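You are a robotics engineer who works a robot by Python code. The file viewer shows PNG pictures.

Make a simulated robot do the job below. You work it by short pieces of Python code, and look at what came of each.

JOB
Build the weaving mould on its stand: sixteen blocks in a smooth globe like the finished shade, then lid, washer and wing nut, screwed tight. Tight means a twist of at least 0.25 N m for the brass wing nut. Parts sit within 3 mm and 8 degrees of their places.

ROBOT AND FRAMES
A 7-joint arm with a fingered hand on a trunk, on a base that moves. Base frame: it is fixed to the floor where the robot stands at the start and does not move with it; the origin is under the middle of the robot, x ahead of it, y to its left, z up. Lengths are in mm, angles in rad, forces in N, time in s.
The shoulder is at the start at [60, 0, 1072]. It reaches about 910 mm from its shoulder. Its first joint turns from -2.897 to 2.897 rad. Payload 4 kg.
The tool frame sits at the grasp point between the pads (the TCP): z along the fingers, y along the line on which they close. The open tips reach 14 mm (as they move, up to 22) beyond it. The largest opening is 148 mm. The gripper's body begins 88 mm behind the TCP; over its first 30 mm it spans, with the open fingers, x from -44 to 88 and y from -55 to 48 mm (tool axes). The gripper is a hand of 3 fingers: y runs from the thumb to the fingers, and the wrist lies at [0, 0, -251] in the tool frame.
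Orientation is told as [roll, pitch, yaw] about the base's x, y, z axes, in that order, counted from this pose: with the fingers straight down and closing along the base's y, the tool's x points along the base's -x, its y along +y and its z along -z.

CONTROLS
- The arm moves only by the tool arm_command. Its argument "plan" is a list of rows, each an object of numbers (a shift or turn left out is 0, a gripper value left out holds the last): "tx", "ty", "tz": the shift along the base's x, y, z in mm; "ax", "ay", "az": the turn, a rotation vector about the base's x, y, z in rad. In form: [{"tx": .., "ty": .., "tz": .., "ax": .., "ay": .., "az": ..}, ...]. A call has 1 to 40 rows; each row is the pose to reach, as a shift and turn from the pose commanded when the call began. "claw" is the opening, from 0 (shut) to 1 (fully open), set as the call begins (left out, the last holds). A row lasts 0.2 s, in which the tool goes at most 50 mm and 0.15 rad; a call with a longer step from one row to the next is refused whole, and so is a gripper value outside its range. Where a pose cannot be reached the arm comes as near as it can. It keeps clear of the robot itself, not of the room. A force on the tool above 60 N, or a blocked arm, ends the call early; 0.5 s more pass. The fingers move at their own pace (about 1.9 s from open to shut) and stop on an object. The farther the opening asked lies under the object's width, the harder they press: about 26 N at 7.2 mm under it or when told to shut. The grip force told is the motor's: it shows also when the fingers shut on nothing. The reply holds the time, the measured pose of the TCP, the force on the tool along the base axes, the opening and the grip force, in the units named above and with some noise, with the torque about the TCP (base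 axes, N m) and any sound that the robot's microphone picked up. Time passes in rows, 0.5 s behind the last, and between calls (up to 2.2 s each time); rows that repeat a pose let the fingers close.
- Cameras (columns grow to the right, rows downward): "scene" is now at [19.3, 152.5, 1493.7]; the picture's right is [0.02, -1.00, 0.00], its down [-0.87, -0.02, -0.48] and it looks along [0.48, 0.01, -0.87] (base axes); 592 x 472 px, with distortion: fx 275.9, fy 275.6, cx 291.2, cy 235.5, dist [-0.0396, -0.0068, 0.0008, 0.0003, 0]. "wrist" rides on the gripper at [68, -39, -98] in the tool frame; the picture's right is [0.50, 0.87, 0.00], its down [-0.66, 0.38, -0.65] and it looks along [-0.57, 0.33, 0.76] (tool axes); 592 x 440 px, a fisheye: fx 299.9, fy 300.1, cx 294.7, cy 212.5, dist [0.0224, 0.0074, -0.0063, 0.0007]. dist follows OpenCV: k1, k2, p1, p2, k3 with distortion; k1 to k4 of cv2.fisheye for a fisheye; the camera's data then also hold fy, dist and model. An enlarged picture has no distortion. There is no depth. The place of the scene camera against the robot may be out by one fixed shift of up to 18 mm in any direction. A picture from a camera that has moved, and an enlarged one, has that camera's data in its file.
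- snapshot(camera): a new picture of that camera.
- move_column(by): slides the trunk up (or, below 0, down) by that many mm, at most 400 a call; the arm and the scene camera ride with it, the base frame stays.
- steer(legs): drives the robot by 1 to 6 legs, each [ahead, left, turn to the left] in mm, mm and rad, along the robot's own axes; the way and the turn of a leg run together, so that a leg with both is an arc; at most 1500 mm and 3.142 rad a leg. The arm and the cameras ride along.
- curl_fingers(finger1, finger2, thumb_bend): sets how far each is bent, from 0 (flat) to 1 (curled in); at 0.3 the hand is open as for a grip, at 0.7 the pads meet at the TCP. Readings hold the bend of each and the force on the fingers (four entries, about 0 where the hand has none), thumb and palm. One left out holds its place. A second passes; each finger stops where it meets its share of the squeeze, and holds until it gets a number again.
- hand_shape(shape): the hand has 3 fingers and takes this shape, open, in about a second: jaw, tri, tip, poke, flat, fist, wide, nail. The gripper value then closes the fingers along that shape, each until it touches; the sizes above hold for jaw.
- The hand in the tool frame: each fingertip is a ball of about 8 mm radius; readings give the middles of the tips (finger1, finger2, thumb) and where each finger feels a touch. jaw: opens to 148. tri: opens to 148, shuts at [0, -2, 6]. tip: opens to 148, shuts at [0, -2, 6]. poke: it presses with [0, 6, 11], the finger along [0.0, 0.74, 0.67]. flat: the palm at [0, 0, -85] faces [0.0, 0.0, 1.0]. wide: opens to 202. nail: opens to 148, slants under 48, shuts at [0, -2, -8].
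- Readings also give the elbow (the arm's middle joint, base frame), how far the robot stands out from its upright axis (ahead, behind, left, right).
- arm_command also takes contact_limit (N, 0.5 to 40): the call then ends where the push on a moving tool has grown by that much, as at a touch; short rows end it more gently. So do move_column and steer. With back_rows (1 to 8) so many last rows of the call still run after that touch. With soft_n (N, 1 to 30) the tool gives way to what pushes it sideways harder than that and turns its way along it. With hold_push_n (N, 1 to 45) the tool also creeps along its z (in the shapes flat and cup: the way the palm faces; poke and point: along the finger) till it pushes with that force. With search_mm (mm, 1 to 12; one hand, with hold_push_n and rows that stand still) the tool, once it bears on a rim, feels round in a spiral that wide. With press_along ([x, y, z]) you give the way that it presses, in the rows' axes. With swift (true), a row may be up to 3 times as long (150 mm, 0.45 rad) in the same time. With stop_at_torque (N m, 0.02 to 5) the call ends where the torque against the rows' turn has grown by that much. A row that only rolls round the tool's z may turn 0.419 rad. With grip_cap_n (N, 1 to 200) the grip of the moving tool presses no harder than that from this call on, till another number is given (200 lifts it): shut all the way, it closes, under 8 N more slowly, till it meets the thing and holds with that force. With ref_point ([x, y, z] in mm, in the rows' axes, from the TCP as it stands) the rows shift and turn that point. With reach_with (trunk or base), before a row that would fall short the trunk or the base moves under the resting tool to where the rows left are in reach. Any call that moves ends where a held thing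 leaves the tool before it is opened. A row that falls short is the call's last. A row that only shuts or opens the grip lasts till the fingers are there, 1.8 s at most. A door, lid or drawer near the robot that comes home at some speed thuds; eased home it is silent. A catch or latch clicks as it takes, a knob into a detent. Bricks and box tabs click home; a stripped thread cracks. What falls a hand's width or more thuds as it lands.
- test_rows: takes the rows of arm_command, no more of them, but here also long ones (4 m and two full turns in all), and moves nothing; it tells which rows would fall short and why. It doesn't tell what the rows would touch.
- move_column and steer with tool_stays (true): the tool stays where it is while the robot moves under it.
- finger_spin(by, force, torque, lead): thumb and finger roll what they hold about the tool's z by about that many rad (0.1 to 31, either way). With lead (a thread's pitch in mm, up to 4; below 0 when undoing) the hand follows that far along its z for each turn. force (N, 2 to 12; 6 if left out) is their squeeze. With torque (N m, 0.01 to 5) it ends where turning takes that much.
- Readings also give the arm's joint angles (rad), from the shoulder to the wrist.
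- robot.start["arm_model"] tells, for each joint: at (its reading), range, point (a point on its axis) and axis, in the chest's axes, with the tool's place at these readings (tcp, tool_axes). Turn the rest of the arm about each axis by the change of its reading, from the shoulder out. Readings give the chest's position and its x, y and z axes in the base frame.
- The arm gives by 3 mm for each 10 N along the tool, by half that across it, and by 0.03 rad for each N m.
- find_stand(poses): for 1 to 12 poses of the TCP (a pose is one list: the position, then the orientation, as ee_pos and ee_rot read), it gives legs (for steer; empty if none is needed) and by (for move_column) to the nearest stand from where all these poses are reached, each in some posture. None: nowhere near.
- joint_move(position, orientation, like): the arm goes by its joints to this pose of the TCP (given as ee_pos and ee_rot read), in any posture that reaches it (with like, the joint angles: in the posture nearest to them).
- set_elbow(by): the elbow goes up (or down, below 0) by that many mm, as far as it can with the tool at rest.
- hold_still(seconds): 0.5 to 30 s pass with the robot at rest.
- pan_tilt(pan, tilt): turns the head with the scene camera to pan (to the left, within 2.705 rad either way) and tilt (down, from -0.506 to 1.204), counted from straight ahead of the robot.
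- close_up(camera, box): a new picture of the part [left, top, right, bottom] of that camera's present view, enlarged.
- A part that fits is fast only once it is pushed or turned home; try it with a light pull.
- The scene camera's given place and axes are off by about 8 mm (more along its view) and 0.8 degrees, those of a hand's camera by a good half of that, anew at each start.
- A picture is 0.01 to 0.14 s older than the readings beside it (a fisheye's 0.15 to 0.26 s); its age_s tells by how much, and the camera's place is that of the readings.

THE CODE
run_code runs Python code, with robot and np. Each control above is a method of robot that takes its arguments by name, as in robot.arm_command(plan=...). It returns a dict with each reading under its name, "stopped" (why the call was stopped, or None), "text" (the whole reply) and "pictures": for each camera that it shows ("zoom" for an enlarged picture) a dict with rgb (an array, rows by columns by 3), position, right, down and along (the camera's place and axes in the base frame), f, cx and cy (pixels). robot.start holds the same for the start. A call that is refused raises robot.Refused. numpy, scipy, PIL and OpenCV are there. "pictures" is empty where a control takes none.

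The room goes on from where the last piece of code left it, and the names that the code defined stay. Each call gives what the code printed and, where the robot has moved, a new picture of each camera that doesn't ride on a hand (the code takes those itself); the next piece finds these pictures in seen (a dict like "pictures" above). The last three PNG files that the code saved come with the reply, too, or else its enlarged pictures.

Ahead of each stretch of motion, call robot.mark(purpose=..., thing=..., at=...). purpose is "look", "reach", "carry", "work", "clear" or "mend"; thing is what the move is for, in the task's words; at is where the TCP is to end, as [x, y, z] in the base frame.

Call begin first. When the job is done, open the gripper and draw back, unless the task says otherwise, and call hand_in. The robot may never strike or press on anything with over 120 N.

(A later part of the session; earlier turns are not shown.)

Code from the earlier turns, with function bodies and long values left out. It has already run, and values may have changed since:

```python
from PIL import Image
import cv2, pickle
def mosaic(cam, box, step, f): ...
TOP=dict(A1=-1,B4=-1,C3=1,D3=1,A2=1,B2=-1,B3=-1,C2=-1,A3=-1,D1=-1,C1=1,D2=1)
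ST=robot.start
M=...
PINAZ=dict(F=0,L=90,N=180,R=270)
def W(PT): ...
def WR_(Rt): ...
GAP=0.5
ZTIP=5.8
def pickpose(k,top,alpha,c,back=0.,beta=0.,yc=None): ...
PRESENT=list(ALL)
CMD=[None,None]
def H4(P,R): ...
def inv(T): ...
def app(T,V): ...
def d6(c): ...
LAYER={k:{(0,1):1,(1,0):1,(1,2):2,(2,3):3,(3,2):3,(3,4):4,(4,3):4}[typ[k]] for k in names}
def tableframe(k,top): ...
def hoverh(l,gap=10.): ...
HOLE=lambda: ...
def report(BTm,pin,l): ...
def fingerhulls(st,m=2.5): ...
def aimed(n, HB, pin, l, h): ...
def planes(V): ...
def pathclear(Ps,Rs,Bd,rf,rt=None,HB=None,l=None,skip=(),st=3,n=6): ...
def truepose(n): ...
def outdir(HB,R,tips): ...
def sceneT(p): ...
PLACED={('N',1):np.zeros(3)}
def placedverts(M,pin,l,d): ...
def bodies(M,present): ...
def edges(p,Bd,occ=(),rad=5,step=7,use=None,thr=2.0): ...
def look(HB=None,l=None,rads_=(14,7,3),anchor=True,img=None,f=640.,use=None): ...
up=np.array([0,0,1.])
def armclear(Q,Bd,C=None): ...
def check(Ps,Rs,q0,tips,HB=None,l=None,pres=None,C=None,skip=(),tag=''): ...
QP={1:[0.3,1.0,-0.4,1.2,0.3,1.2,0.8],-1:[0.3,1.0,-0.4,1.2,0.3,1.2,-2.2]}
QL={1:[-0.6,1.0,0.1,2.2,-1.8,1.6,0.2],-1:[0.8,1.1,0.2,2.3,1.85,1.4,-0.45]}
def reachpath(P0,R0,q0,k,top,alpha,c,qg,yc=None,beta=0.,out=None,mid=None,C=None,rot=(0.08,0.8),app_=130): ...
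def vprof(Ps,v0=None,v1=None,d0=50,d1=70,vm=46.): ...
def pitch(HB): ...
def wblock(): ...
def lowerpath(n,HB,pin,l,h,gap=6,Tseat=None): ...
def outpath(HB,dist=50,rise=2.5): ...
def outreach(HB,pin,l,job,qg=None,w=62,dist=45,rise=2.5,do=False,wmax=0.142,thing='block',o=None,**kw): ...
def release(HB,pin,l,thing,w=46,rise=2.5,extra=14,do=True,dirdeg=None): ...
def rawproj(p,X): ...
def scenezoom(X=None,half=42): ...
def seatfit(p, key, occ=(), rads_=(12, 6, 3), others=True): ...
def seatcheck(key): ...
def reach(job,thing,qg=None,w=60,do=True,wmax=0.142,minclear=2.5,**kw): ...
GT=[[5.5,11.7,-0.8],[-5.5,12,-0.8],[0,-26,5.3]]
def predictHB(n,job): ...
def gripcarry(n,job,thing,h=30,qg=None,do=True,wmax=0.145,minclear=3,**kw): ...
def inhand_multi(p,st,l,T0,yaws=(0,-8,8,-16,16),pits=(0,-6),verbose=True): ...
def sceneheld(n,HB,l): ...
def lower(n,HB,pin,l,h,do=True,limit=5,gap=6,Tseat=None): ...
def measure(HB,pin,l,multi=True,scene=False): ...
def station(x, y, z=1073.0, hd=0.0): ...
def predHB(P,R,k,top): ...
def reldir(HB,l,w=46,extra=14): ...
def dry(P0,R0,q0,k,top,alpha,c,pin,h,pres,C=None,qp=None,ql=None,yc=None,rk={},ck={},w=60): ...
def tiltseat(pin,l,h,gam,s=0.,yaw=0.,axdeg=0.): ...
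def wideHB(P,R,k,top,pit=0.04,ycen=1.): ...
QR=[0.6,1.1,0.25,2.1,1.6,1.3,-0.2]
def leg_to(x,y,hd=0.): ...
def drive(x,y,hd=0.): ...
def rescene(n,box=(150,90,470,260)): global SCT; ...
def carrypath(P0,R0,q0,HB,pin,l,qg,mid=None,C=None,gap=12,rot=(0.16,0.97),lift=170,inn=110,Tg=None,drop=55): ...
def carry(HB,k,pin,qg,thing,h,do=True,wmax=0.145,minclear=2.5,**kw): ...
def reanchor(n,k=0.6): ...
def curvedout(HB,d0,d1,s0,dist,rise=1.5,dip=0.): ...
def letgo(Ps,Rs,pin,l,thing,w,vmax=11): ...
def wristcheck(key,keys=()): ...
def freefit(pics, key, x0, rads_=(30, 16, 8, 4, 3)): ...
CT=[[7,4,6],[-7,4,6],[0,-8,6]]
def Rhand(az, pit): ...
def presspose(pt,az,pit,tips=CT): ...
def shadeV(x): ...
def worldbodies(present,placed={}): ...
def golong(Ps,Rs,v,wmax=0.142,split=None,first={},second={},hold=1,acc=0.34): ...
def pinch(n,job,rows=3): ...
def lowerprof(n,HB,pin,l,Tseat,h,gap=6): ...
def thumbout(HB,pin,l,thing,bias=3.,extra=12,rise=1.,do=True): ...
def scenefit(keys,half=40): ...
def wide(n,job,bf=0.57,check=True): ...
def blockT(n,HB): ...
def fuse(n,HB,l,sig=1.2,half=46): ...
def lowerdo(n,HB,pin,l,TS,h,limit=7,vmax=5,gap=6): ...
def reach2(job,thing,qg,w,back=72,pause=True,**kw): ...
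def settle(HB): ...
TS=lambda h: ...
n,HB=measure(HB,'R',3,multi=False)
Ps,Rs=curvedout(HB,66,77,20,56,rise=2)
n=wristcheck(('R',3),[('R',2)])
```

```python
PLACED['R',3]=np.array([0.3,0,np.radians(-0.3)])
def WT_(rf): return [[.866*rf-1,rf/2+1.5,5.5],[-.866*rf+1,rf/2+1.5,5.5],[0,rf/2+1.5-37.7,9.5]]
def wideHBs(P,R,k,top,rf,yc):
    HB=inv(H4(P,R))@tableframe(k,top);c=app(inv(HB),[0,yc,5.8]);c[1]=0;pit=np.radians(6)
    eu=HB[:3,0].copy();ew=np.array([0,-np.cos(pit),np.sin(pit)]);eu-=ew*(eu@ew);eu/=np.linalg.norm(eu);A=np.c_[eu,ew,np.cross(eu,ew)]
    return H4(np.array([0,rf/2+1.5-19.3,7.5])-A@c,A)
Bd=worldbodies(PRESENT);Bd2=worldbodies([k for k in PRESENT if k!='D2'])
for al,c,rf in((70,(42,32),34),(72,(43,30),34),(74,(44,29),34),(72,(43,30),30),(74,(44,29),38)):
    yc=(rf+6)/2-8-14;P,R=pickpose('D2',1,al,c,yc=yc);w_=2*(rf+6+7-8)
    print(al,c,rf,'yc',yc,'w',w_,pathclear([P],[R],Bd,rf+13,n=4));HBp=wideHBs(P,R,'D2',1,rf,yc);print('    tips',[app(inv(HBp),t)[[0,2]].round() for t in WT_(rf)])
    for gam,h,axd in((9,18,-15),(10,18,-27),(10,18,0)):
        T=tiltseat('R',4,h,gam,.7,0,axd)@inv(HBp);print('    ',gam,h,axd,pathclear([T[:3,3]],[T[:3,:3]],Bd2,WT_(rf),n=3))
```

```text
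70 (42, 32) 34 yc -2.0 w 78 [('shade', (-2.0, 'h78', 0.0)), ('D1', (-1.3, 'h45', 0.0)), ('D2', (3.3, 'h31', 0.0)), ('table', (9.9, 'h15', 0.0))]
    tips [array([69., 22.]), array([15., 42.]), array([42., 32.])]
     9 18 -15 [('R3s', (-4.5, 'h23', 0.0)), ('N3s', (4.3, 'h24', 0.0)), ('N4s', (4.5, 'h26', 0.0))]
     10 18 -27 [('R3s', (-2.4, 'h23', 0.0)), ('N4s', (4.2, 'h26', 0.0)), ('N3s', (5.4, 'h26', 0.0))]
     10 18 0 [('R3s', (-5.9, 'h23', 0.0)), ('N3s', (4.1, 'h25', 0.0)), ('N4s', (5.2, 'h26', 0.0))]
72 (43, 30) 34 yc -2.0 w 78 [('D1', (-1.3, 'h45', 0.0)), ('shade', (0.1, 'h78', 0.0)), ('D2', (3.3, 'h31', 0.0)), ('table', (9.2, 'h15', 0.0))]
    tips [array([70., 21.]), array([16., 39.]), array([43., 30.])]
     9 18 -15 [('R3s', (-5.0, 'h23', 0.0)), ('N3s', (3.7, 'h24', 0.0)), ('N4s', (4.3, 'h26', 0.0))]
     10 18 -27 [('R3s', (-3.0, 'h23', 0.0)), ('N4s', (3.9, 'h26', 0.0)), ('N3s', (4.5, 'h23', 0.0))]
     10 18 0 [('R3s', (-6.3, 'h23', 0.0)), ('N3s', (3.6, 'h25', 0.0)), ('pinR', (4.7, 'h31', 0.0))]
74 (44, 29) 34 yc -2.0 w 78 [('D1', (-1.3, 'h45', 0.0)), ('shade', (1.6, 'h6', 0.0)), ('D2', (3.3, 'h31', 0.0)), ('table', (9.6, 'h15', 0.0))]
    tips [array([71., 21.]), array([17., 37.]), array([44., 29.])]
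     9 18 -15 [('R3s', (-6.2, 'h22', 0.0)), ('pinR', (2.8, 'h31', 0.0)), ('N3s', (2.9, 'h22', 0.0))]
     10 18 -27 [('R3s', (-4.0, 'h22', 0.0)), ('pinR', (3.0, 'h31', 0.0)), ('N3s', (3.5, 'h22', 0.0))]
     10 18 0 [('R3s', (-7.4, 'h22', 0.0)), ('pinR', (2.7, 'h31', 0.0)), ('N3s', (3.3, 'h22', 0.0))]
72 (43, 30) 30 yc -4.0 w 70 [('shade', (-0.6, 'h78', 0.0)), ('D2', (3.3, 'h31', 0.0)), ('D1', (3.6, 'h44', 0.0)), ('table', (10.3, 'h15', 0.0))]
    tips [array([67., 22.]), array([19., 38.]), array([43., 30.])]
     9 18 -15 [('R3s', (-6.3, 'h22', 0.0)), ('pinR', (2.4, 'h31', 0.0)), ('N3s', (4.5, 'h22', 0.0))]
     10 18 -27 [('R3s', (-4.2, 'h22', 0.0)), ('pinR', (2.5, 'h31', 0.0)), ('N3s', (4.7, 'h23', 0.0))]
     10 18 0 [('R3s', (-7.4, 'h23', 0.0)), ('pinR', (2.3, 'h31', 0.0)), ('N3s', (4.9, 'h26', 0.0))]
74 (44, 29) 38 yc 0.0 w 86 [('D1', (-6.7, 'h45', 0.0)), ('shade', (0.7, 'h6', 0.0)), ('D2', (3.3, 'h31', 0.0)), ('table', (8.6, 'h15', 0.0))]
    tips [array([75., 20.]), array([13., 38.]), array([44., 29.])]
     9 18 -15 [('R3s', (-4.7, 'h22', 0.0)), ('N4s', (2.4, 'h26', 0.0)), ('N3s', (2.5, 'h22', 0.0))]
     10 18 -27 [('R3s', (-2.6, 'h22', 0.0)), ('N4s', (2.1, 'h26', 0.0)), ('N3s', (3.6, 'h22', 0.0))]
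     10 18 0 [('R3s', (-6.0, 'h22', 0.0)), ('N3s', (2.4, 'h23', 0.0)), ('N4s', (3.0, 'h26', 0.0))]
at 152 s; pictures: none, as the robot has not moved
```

```python
import inspect
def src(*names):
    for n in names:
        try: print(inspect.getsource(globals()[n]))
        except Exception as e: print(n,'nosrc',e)
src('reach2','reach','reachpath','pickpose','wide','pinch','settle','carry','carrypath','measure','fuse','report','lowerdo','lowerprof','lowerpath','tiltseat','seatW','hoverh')
```

```text
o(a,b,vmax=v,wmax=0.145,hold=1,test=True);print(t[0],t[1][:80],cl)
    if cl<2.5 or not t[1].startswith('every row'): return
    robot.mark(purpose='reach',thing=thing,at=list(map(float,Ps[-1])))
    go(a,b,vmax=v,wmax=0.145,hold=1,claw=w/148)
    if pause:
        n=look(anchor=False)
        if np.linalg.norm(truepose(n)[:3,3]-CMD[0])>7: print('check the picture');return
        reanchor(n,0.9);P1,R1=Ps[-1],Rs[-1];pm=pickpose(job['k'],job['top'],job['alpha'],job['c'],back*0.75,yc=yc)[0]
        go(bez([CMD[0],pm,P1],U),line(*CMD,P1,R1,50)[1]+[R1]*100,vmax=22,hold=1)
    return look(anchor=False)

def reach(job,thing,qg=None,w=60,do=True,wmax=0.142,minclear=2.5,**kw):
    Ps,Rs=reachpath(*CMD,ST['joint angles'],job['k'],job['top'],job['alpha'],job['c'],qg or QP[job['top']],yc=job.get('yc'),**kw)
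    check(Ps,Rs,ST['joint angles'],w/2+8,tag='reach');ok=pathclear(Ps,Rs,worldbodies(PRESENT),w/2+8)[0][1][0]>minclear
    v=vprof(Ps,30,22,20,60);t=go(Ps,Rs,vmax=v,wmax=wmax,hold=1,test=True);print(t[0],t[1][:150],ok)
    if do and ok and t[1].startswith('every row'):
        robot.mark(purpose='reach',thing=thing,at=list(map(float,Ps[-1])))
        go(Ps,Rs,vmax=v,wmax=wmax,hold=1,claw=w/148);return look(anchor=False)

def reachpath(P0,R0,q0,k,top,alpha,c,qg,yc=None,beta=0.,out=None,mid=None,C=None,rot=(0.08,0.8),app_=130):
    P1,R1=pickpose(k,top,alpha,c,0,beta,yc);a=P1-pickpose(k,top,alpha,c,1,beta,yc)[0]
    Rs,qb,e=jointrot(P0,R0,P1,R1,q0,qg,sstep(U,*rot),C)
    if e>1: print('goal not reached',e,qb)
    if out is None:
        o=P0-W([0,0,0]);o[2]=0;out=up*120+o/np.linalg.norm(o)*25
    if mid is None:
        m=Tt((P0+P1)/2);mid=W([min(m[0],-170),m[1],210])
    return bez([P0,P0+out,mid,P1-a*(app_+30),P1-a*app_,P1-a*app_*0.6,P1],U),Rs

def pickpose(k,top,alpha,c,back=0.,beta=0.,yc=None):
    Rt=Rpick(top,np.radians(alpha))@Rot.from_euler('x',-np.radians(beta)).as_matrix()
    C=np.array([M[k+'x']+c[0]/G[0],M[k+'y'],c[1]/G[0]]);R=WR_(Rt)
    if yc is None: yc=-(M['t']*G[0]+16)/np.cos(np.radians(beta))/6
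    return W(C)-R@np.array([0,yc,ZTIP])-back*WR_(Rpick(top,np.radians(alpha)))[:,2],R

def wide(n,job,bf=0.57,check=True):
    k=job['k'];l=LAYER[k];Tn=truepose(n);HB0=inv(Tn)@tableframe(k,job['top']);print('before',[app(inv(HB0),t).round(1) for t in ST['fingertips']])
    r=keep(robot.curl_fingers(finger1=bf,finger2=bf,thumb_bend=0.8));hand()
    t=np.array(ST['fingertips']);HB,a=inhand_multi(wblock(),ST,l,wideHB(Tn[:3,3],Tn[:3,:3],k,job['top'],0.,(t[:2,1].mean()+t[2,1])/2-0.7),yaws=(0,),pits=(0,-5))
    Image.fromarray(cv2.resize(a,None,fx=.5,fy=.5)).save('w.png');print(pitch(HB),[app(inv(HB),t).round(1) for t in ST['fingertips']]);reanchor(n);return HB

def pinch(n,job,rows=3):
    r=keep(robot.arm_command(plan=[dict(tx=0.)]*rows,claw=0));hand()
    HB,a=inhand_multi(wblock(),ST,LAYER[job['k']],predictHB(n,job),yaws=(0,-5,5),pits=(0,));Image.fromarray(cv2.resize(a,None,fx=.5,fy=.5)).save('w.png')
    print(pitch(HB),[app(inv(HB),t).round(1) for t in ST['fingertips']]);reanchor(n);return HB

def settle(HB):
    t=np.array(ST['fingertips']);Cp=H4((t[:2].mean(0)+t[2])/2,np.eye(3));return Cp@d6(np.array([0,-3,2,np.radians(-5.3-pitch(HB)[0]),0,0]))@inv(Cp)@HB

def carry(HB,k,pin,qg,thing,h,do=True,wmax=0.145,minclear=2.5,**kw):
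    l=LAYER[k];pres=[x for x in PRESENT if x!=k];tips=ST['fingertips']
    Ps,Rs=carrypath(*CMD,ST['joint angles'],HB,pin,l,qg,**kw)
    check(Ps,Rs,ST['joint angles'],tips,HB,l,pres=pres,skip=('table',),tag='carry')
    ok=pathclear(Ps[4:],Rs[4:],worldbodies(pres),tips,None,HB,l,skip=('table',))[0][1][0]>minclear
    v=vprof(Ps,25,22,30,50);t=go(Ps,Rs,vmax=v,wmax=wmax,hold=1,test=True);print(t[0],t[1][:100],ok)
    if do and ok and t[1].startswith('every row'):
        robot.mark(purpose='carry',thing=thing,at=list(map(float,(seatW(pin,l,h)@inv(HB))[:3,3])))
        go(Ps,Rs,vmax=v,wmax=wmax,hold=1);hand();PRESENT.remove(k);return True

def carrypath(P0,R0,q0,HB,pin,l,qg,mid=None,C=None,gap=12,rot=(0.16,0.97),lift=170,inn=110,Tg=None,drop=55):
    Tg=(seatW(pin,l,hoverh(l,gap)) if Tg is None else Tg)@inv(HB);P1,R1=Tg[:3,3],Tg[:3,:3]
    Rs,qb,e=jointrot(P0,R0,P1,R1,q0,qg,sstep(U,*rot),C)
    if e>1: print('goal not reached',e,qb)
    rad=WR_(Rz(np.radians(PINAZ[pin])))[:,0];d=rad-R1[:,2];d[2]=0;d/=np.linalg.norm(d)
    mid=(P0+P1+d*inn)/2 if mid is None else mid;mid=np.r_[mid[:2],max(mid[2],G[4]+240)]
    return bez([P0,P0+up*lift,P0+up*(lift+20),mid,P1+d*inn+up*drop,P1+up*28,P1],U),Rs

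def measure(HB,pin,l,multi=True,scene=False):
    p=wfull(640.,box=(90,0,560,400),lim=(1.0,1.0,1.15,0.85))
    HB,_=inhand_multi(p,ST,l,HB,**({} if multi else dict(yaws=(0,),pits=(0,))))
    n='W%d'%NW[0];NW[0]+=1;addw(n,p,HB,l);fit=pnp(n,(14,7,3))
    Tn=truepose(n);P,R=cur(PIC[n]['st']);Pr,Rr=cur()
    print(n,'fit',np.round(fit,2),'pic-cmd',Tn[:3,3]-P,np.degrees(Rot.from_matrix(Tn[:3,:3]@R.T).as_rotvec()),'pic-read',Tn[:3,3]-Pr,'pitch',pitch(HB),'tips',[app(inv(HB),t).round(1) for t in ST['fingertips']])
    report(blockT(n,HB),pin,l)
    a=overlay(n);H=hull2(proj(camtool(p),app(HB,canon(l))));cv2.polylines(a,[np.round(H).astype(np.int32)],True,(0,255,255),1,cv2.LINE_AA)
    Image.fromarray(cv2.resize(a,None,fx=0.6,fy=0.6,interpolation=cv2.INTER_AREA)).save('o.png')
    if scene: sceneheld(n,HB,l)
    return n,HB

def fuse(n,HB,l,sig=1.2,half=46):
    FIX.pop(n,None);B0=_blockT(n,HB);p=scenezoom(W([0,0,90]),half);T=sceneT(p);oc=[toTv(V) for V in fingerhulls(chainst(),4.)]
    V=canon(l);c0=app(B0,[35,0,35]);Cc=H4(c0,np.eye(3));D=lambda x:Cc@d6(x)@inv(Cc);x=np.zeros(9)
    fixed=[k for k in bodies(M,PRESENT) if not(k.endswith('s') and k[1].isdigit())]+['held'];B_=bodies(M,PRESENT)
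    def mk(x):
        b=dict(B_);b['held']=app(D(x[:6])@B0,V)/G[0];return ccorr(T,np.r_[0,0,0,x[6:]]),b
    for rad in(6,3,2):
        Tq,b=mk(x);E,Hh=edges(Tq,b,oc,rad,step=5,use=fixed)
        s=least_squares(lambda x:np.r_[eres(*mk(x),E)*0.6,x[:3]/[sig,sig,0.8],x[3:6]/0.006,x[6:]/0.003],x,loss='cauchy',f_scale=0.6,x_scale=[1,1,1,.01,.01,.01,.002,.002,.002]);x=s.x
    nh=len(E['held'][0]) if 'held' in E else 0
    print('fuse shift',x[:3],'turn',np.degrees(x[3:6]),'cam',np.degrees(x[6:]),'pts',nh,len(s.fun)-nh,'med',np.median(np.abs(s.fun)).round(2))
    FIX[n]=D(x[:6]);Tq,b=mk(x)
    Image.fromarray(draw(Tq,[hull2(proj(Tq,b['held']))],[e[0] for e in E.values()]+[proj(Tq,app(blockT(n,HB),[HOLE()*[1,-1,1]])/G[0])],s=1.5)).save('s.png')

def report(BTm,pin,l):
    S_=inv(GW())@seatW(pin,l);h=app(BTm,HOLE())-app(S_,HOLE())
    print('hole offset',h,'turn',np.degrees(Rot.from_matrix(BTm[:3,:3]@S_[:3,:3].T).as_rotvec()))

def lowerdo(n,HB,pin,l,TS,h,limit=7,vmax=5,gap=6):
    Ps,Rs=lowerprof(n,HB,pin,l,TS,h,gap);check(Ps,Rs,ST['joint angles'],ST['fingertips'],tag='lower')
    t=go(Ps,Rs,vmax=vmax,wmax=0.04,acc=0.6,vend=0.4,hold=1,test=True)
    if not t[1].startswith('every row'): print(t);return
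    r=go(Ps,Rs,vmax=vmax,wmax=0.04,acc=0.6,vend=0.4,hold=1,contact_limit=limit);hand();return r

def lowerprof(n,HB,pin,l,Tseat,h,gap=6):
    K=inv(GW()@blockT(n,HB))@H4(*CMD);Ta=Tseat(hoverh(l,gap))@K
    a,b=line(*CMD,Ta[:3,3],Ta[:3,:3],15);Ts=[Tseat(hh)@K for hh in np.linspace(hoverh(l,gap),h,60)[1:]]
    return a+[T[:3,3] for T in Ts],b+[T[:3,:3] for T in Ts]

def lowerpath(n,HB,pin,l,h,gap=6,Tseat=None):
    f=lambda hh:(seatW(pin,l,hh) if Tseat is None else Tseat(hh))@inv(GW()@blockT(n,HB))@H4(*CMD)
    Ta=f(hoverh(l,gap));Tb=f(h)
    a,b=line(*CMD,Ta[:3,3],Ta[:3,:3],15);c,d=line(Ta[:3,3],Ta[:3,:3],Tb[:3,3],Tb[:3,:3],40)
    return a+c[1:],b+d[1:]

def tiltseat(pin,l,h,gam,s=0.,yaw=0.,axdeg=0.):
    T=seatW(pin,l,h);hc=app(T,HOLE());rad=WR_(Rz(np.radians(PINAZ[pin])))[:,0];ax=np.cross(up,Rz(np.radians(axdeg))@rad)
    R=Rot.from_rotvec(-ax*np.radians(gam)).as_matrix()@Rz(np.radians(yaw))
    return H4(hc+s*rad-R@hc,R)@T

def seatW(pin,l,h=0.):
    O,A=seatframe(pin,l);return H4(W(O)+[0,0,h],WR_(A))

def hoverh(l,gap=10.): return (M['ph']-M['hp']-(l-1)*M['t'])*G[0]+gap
at 152 s; pictures: none, as the robot has not moved
```

```python
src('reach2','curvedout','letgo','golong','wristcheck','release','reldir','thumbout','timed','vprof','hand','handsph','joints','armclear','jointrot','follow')
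print(PINAZ,PRESENT,TOP,LAYER,QP,QL,QR,GT,CT,ZTIP,GAP,HOLE())
print({k:round(v,2) for k,v in M.items()})
print(PLACED)
```

```text
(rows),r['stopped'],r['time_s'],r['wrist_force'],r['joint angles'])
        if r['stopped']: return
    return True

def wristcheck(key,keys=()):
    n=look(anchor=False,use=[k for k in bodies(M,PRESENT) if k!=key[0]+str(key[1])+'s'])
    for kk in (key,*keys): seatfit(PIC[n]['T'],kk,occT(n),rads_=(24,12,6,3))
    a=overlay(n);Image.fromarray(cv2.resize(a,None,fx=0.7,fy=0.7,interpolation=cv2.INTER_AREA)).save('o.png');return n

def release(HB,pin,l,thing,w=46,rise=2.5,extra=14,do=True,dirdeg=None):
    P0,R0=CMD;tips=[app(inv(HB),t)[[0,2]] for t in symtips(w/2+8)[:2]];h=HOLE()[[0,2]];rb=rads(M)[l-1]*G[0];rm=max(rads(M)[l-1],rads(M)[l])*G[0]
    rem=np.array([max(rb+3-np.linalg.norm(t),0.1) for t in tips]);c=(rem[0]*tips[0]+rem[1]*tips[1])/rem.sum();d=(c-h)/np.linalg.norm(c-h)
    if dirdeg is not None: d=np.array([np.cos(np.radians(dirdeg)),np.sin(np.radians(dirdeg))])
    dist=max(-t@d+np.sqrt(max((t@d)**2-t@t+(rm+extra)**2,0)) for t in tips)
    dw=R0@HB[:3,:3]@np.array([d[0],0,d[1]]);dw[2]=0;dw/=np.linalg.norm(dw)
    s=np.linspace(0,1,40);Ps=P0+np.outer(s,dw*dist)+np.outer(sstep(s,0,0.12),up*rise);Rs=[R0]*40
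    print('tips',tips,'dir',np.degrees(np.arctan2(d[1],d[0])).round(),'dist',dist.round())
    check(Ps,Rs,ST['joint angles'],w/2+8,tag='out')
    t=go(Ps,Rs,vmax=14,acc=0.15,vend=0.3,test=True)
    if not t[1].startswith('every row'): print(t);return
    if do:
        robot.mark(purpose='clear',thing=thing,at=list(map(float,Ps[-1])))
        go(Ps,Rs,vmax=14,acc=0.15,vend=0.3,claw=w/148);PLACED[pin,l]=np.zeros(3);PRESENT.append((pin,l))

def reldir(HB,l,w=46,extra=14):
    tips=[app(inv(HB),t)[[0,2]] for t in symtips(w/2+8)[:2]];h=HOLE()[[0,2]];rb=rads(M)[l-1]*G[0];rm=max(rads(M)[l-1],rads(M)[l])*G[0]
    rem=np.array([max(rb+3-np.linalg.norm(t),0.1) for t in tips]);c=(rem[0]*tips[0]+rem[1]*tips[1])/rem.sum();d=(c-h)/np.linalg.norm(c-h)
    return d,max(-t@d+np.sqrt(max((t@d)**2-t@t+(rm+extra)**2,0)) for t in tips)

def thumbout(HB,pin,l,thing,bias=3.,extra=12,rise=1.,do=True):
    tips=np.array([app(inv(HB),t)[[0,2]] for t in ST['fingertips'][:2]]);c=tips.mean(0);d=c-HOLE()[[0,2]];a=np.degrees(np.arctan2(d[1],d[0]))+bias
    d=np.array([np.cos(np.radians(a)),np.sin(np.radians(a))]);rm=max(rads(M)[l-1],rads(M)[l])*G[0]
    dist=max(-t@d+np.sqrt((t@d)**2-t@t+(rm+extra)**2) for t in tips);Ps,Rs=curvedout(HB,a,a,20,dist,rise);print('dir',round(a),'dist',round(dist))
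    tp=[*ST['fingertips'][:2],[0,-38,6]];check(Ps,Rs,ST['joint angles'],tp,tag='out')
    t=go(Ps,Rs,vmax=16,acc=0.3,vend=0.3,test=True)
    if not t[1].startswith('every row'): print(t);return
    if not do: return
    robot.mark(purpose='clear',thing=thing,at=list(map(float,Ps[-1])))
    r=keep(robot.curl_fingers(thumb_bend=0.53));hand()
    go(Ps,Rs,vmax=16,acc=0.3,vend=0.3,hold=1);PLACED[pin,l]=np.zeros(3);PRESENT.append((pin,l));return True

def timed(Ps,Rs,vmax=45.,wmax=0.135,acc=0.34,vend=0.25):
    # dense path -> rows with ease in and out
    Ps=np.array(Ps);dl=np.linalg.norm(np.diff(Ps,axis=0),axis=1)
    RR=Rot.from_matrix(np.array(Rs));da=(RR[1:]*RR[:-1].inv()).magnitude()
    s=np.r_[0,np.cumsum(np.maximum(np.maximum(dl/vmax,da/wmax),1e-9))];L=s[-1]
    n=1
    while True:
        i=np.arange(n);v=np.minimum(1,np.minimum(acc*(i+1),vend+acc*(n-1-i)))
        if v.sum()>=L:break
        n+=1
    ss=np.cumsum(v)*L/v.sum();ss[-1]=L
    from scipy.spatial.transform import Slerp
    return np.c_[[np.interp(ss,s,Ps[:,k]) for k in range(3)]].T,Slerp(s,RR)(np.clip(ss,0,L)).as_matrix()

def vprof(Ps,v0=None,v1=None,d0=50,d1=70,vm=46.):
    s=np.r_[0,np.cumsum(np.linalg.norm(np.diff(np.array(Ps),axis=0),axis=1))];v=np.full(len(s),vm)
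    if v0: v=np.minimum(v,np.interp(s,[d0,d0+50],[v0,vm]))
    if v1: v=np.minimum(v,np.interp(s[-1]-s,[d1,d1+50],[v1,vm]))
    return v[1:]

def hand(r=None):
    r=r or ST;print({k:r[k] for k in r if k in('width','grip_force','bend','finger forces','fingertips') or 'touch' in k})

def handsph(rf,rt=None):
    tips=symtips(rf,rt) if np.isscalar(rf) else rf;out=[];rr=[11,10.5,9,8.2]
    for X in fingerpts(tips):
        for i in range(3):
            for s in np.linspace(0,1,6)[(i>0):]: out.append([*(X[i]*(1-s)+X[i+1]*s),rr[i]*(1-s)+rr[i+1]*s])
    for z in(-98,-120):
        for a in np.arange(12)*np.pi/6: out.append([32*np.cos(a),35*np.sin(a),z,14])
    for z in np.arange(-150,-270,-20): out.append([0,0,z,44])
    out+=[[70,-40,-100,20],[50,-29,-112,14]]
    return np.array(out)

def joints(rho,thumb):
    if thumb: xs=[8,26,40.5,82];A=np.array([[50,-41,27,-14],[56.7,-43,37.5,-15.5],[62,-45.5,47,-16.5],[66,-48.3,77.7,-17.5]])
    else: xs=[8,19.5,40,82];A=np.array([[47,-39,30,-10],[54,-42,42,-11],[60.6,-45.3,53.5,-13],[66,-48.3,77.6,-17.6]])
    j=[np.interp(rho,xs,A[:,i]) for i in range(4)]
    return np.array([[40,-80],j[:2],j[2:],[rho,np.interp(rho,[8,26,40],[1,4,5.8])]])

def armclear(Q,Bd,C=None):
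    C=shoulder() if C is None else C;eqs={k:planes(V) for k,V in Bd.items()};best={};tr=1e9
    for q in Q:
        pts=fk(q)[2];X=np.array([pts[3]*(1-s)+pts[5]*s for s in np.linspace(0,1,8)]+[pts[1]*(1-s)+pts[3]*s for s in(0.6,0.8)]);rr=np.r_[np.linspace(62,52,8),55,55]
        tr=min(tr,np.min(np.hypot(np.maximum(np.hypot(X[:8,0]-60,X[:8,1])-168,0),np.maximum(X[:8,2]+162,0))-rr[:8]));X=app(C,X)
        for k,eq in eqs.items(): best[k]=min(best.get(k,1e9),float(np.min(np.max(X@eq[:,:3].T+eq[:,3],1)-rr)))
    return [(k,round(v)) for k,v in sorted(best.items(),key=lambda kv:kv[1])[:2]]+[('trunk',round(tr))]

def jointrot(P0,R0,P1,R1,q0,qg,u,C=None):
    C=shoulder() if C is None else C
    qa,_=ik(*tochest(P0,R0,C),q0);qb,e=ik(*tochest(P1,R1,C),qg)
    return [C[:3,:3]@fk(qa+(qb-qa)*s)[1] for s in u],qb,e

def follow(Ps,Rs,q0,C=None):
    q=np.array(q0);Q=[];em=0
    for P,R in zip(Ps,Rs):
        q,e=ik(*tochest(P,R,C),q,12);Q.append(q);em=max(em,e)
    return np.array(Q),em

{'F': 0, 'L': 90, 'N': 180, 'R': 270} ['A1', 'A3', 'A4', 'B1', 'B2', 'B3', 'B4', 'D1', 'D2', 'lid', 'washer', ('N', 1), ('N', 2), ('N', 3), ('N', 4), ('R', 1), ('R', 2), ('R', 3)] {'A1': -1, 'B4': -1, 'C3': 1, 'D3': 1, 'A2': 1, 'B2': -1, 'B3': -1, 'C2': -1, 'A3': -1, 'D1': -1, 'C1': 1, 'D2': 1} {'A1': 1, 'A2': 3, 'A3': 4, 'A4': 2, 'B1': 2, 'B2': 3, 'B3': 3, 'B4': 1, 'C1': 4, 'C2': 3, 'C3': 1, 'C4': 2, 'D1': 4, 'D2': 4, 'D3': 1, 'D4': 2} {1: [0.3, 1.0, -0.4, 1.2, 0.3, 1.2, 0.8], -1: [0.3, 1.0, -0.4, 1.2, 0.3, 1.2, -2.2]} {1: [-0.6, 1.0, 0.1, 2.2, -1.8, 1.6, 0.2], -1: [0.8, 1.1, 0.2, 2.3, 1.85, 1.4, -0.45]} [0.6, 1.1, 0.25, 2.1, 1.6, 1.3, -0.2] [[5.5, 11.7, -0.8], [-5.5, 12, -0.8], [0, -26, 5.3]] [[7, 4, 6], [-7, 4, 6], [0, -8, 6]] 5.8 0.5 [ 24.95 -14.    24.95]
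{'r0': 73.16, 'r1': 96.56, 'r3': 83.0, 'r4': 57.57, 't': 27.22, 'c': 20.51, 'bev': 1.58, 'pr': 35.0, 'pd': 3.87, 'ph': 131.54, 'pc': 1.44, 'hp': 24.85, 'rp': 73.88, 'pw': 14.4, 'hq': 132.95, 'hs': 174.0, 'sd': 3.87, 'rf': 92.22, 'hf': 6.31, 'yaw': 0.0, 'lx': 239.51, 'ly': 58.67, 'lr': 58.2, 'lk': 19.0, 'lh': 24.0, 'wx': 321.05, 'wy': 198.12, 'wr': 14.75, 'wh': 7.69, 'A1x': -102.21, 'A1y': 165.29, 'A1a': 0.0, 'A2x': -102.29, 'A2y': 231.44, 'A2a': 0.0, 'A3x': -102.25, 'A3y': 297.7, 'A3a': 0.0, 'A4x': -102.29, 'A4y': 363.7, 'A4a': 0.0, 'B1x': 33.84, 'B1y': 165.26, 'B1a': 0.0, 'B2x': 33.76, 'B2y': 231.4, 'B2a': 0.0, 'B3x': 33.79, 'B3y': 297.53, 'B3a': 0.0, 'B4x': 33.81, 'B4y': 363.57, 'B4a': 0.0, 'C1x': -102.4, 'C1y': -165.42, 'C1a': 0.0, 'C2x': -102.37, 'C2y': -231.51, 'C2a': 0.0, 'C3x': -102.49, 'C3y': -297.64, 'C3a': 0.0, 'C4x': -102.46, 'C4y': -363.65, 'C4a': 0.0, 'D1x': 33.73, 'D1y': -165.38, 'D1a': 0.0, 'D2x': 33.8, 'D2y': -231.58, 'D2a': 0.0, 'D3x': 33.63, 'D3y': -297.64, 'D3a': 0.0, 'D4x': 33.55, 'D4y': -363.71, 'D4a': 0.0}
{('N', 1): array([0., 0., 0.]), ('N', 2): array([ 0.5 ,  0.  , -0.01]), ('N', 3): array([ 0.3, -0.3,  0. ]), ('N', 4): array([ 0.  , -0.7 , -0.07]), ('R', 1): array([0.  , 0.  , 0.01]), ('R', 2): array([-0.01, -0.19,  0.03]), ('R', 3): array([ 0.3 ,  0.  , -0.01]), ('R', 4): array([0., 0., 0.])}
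at 152 s; pictures: none, as the robot has not moved
```

```python
p=mosaic('scene',(150,90,470,260),110,1300.)
Image.fromarray(p['rgb']).save('s.png');print(p['rgb'].shape)
r=robot.snapshot(camera='scene');Image.fromarray(cv2.resize(r['pictures']['scene']['rgb'],None,fx=2,fy=2)).save('a.png')
r=robot.snapshot(camera='wrist');Image.fromarray(cv2.resize(r['pictures']['wrist']['rgb'],None,fx=1.5,fy=1.5)).save('b.png')
print({k:v for k,v in ST.items() if k not in('pictures','text','arm_model')})
```

```text
(1156, 1841, 3)
{'stopped': None, 'time_s': 152.2, 'ee_pos': [605.8, -52.6, 885.9], 'ee_rot': [-1.644, 0.014, 2.893], 'wrist_force': [-0.2, -0.1, 0.6], 'moment': [0.01, -0.02, 0.04], 'width': 59.3, 'grip_force': 0.1, 'shape': 'jaw', 'bend': [0.55, 0.5, 0.55], 'finger forces': [0.0, 0.0, 0.0, 0.0, 0.0, 0.0], 'fingertips': [[30.7, 18.1, 6.0], [-38.8, 22.7, 6.3], [-0.6, -35.8, 5.9]], 'joint angles': [0.525, 1.096, -0.014, 2.206, 1.553, 1.655, -0.173], 'elbow': [558.0, -296.7, 1192.3], "joints allow a turn about the tool's z of": [3.142, -2.793], 'trunk travel left (down, up)': [-507.0, 83.0], 'robot x, y, heading': [195.0, -236.0, 0.279], 'stands out': [492.0, 353.0, 330.0, 288.0], 'chest position': [196.0, -235.1, 1071.2], 'chest axes': [[0.9606, 0.278, -0.0001], [-0.278, 0.9606, 0.0], [0.0001, 0.0, 1.0]], 'head pan, tilt': [0.019, 1.065]}
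at 152 s; pictures: s.png, a.png, b.png
```

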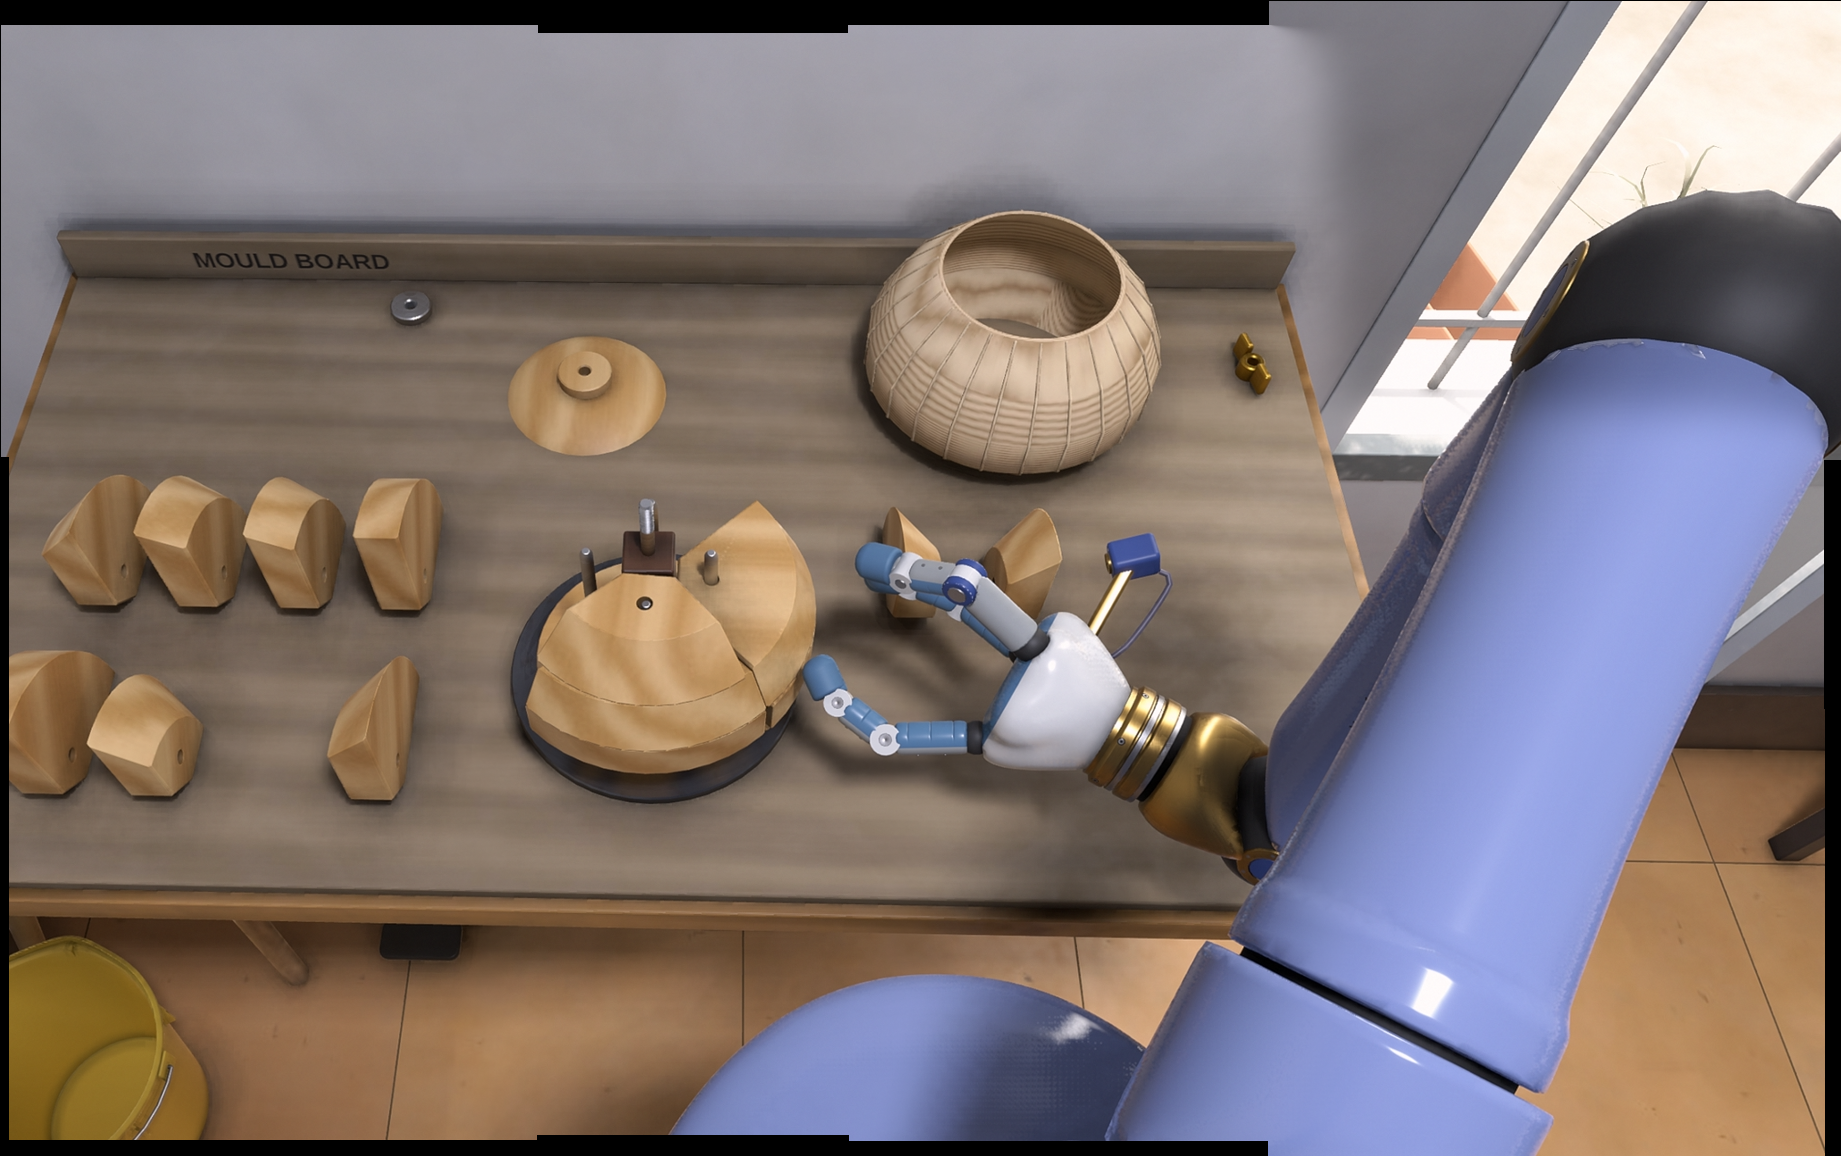

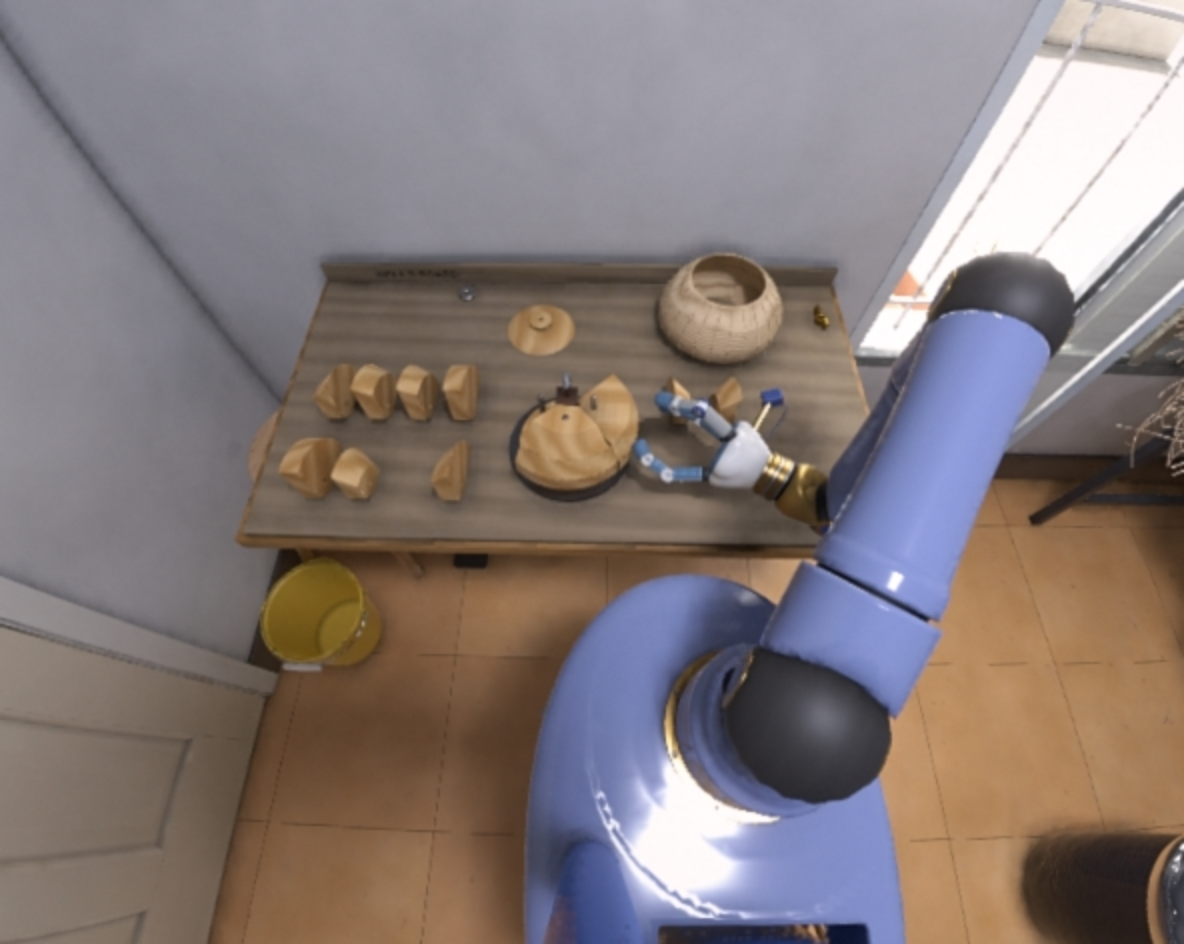

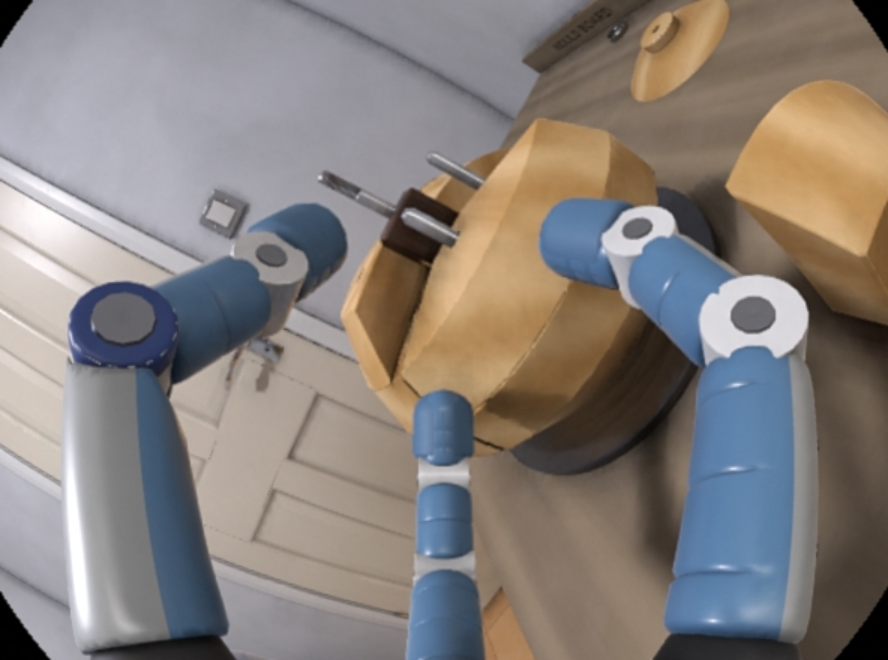

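```python
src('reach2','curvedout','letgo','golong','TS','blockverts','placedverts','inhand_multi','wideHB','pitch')
Image.fromarray(cv2.resize(p['rgb'],None,fx=.3,fy=.3)).save('s.png')
```

```text
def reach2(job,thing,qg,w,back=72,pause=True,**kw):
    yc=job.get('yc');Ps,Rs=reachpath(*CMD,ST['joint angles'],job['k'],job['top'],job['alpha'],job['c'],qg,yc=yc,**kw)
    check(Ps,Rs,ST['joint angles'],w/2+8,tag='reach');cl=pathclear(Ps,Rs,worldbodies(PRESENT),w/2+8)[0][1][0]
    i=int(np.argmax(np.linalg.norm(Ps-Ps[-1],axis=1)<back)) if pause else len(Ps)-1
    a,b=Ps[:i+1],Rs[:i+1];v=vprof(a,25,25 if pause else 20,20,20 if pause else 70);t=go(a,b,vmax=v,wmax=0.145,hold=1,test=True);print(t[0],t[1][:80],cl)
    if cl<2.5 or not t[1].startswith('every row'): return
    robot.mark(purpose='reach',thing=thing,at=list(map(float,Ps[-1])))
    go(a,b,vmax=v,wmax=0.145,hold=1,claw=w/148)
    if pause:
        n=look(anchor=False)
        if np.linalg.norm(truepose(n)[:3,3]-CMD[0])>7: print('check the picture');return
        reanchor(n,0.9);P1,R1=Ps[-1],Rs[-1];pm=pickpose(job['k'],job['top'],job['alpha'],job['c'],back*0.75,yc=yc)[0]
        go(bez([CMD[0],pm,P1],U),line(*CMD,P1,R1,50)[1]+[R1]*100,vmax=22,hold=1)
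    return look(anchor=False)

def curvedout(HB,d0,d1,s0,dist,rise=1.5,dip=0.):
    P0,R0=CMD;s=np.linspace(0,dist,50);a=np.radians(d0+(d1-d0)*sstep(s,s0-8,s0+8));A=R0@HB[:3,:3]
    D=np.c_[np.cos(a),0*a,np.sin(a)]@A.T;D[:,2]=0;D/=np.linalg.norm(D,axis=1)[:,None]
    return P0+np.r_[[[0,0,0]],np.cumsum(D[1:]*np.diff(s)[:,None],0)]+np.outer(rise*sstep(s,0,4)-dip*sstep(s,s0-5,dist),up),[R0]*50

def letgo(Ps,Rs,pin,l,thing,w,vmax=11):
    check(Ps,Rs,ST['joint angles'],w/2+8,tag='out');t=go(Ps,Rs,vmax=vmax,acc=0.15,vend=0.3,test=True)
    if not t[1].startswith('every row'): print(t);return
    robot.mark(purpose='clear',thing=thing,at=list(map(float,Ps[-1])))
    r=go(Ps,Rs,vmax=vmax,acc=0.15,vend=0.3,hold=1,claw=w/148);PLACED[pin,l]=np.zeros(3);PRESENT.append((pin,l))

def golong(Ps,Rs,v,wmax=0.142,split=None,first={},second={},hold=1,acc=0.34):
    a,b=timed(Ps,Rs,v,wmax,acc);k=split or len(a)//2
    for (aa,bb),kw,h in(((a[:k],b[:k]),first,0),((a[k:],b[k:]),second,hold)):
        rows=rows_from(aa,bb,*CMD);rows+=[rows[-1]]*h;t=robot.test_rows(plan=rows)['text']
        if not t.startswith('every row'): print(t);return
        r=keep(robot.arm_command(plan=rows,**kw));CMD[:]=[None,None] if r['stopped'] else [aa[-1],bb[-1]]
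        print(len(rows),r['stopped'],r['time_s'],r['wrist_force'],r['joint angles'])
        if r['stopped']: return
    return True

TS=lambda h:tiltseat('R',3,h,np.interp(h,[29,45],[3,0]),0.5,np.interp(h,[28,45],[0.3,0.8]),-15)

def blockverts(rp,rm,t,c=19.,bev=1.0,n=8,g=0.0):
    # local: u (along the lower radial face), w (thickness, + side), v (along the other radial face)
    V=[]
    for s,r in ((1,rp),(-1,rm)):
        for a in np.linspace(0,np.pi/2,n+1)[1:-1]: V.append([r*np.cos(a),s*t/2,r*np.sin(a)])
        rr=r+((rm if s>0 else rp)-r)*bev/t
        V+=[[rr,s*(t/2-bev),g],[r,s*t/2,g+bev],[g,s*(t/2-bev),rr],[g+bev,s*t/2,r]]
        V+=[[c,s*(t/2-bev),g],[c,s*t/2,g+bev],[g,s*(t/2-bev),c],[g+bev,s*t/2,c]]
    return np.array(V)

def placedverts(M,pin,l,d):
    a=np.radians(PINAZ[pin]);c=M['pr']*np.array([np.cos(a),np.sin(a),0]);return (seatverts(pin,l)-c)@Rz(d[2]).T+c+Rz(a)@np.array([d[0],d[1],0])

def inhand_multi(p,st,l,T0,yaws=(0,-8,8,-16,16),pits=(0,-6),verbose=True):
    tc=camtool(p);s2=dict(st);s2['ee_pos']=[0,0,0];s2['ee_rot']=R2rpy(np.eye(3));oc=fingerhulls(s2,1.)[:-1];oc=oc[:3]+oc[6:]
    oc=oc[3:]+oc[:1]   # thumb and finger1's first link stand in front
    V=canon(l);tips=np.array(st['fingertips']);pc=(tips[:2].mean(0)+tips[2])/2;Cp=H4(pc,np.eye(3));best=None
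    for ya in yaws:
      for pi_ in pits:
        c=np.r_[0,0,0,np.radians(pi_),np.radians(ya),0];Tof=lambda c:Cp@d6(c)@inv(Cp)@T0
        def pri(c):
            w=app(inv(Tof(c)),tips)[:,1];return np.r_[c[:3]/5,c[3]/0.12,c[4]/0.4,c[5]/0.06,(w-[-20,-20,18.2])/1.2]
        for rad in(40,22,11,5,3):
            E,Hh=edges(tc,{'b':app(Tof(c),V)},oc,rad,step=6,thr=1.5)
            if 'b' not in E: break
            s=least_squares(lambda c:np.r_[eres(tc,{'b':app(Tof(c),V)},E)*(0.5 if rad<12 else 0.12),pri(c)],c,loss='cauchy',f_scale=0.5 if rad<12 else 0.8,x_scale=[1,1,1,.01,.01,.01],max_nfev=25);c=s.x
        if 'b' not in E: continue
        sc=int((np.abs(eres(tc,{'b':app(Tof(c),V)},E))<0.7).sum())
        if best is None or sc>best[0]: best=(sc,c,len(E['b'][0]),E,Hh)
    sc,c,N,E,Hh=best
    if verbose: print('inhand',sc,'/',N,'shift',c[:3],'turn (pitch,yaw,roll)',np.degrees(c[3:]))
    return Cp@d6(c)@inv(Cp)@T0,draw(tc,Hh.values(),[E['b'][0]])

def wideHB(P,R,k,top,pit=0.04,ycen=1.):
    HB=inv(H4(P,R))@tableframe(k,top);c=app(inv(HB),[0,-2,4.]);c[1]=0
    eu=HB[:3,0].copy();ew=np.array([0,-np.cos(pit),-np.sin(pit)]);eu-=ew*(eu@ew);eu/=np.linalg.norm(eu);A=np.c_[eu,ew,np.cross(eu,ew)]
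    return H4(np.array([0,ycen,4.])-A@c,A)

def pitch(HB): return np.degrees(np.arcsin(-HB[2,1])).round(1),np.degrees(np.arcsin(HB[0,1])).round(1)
at 152 s; pictures: s.png
```

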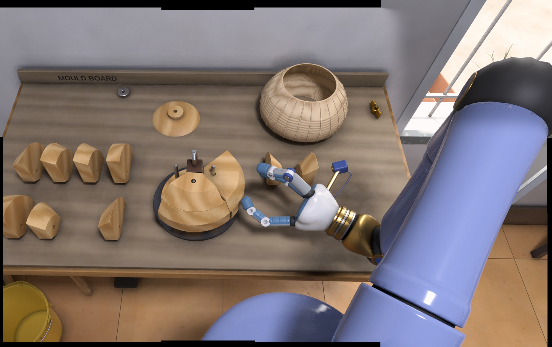

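```python
reanchor('W34')
job=dict(k='D2',top=1,alpha=73.5,c=(43,30.5),pin='R',yc=-4)
Ps,Rs=reachpath(*CMD,ST['joint angles'],'D2',1,73.5,job['c'],QP[1],yc=-4,out=up*70+WR_(np.eye(3))@[-25,-35,0],mid=W([-10,-225,230]),app_=110,rot=(0.05,0.75))
q=check(Ps,Rs,ST['joint angles'],43,tag='reach')
HBp=wideHBs(Ps[-1],Rs[-1],'D2',1,30,-4);tp=WT_(30);print([app(inv(HBp),t).round(1) for t in tp])
pres=[k for k in PRESENT if k!='D2']
TS=lambda h:tiltseat('R',4,h,np.interp(h,[18,40],[10,8]),0.7,0,-27)
a,b=carrypath(Ps[-1],Rs[-1],q,HBp,'R',4,QR,Tg=TS(hoverh(4,12)),lift=130,inn=70,drop=45)
q=check(a,b,q,tp,HBp,4,pres=pres,skip=('table',),tag='carry')
for h in(24,20,18):
    T=TS(h)@inv(HBp);print(h,pathclear([T[:3,3]],[T[:3,:3]],worldbodies(pres),tp,None,HBp,4))
    print('  ',pathclear([T[:3,3]],[T[:3,:3]],worldbodies(pres),tp))
Image.fromarray(cv2.resize(p['rgb'],None,fx=.1,fy=.1)).save('s.png')
```

```text
reach rows 21 ik 0.0 margin 0.17 q [-0.2   1.05 -0.51  1.33  0.43  1.17  1.2 ] arm [('table', 53), ('shade', 129), ('trunk', 83)]
     [('shade', (3.0, 'h78', 0.99)), ('D2', (3.3, 'h31', 0.99)), ('D1', (3.6, 'h44', 0.99)), ('table', (11.7, 'h15', 0.99)), ('R3s', (14.7, 'h31', 0.0))]
[array([ 67. , -19.4,  23.4]), array([ 19. , -19.4,  37.5]), array([43. , 18.5, 30.4])]
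carry rows 19 ik 0.0 margin 0.27 q [ 0.28  0.89 -0.02  2.29  1.79  1.55 -0.04] arm [('shade', 117), ('table', 123), ('trunk', 92)]
     [('shade', (2.9, 'h78', 0.0)), ('N4s', (4.7, 'h26', 0.99)), ('pinR', (6.3, 'h31', 0.99)), ('post', (8.3, 'blk', 0.99)), ('stud', (9.3, 'blk', 0.99))]
24 [('R3s', (0.5, 'h22', 0.0)), ('post', (1.9, 'blk', 0.0)), ('N4s', (1.9, 'blk', 0.0)), ('pinR', (2.4, 'h31', 0.0)), ('N3s', (7.0, 'h22', 0.0)), ('stud', (8.9, 'blk', 0.0))]
   [('R3s', (0.5, 'h22', 0.0)), ('pinR', (2.4, 'h31', 0.0)), ('N4s', (4.8, 'h26', 0.0)), ('N3s', (7.0, 'h22', 0.0)), ('post', (19.1, 'h31', 0.0)), ('R2s', (27.7, 'h21', 0.0))]
20 [('R3s', (-2.9, 'h22', 0.0)), ('post', (0.3, 'blk', 0.0)), ('N4s', (1.9, 'blk', 0.0)), ('pinR', (2.5, 'h31', 0.0)), ('N3s', (4.5, 'h22', 0.0)), ('stud', (8.8, 'blk', 0.0))]
   [('R3s', (-2.9, 'h22', 0.0)), ('pinR', (2.5, 'h31', 0.0)), ('N3s', (4.5, 'h22', 0.0)), ('N4s', (4.8, 'h26', 0.0)), ('post', (19.1, 'h31', 0.0)), ('R2s', (24.1, 'h21', 0.0))]
18 [('R3s', (-4.5, 'h22', 0.0)), ('post', (0.3, 'blk', 0.0)), ('N4s', (1.9, 'blk', 0.0)), ('pinR', (2.5, 'h31', 0.0)), ('N3s', (3.6, 'h22', 0.0)), ('stud', (8.7, 'blk', 0.0))]
   [('R3s', (-4.5, 'h22', 0.0)), ('pinR', (2.5, 'h31', 0.0)), ('N3s', (3.6, 'h22', 0.0)), ('N4s', (4.9, 'h26', 0.0)), ('post', (19.1, 'h31', 0.0)), ('R2s', (22.3, 'h21', 0.0))]
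at 152 s; pictures: s.png
```

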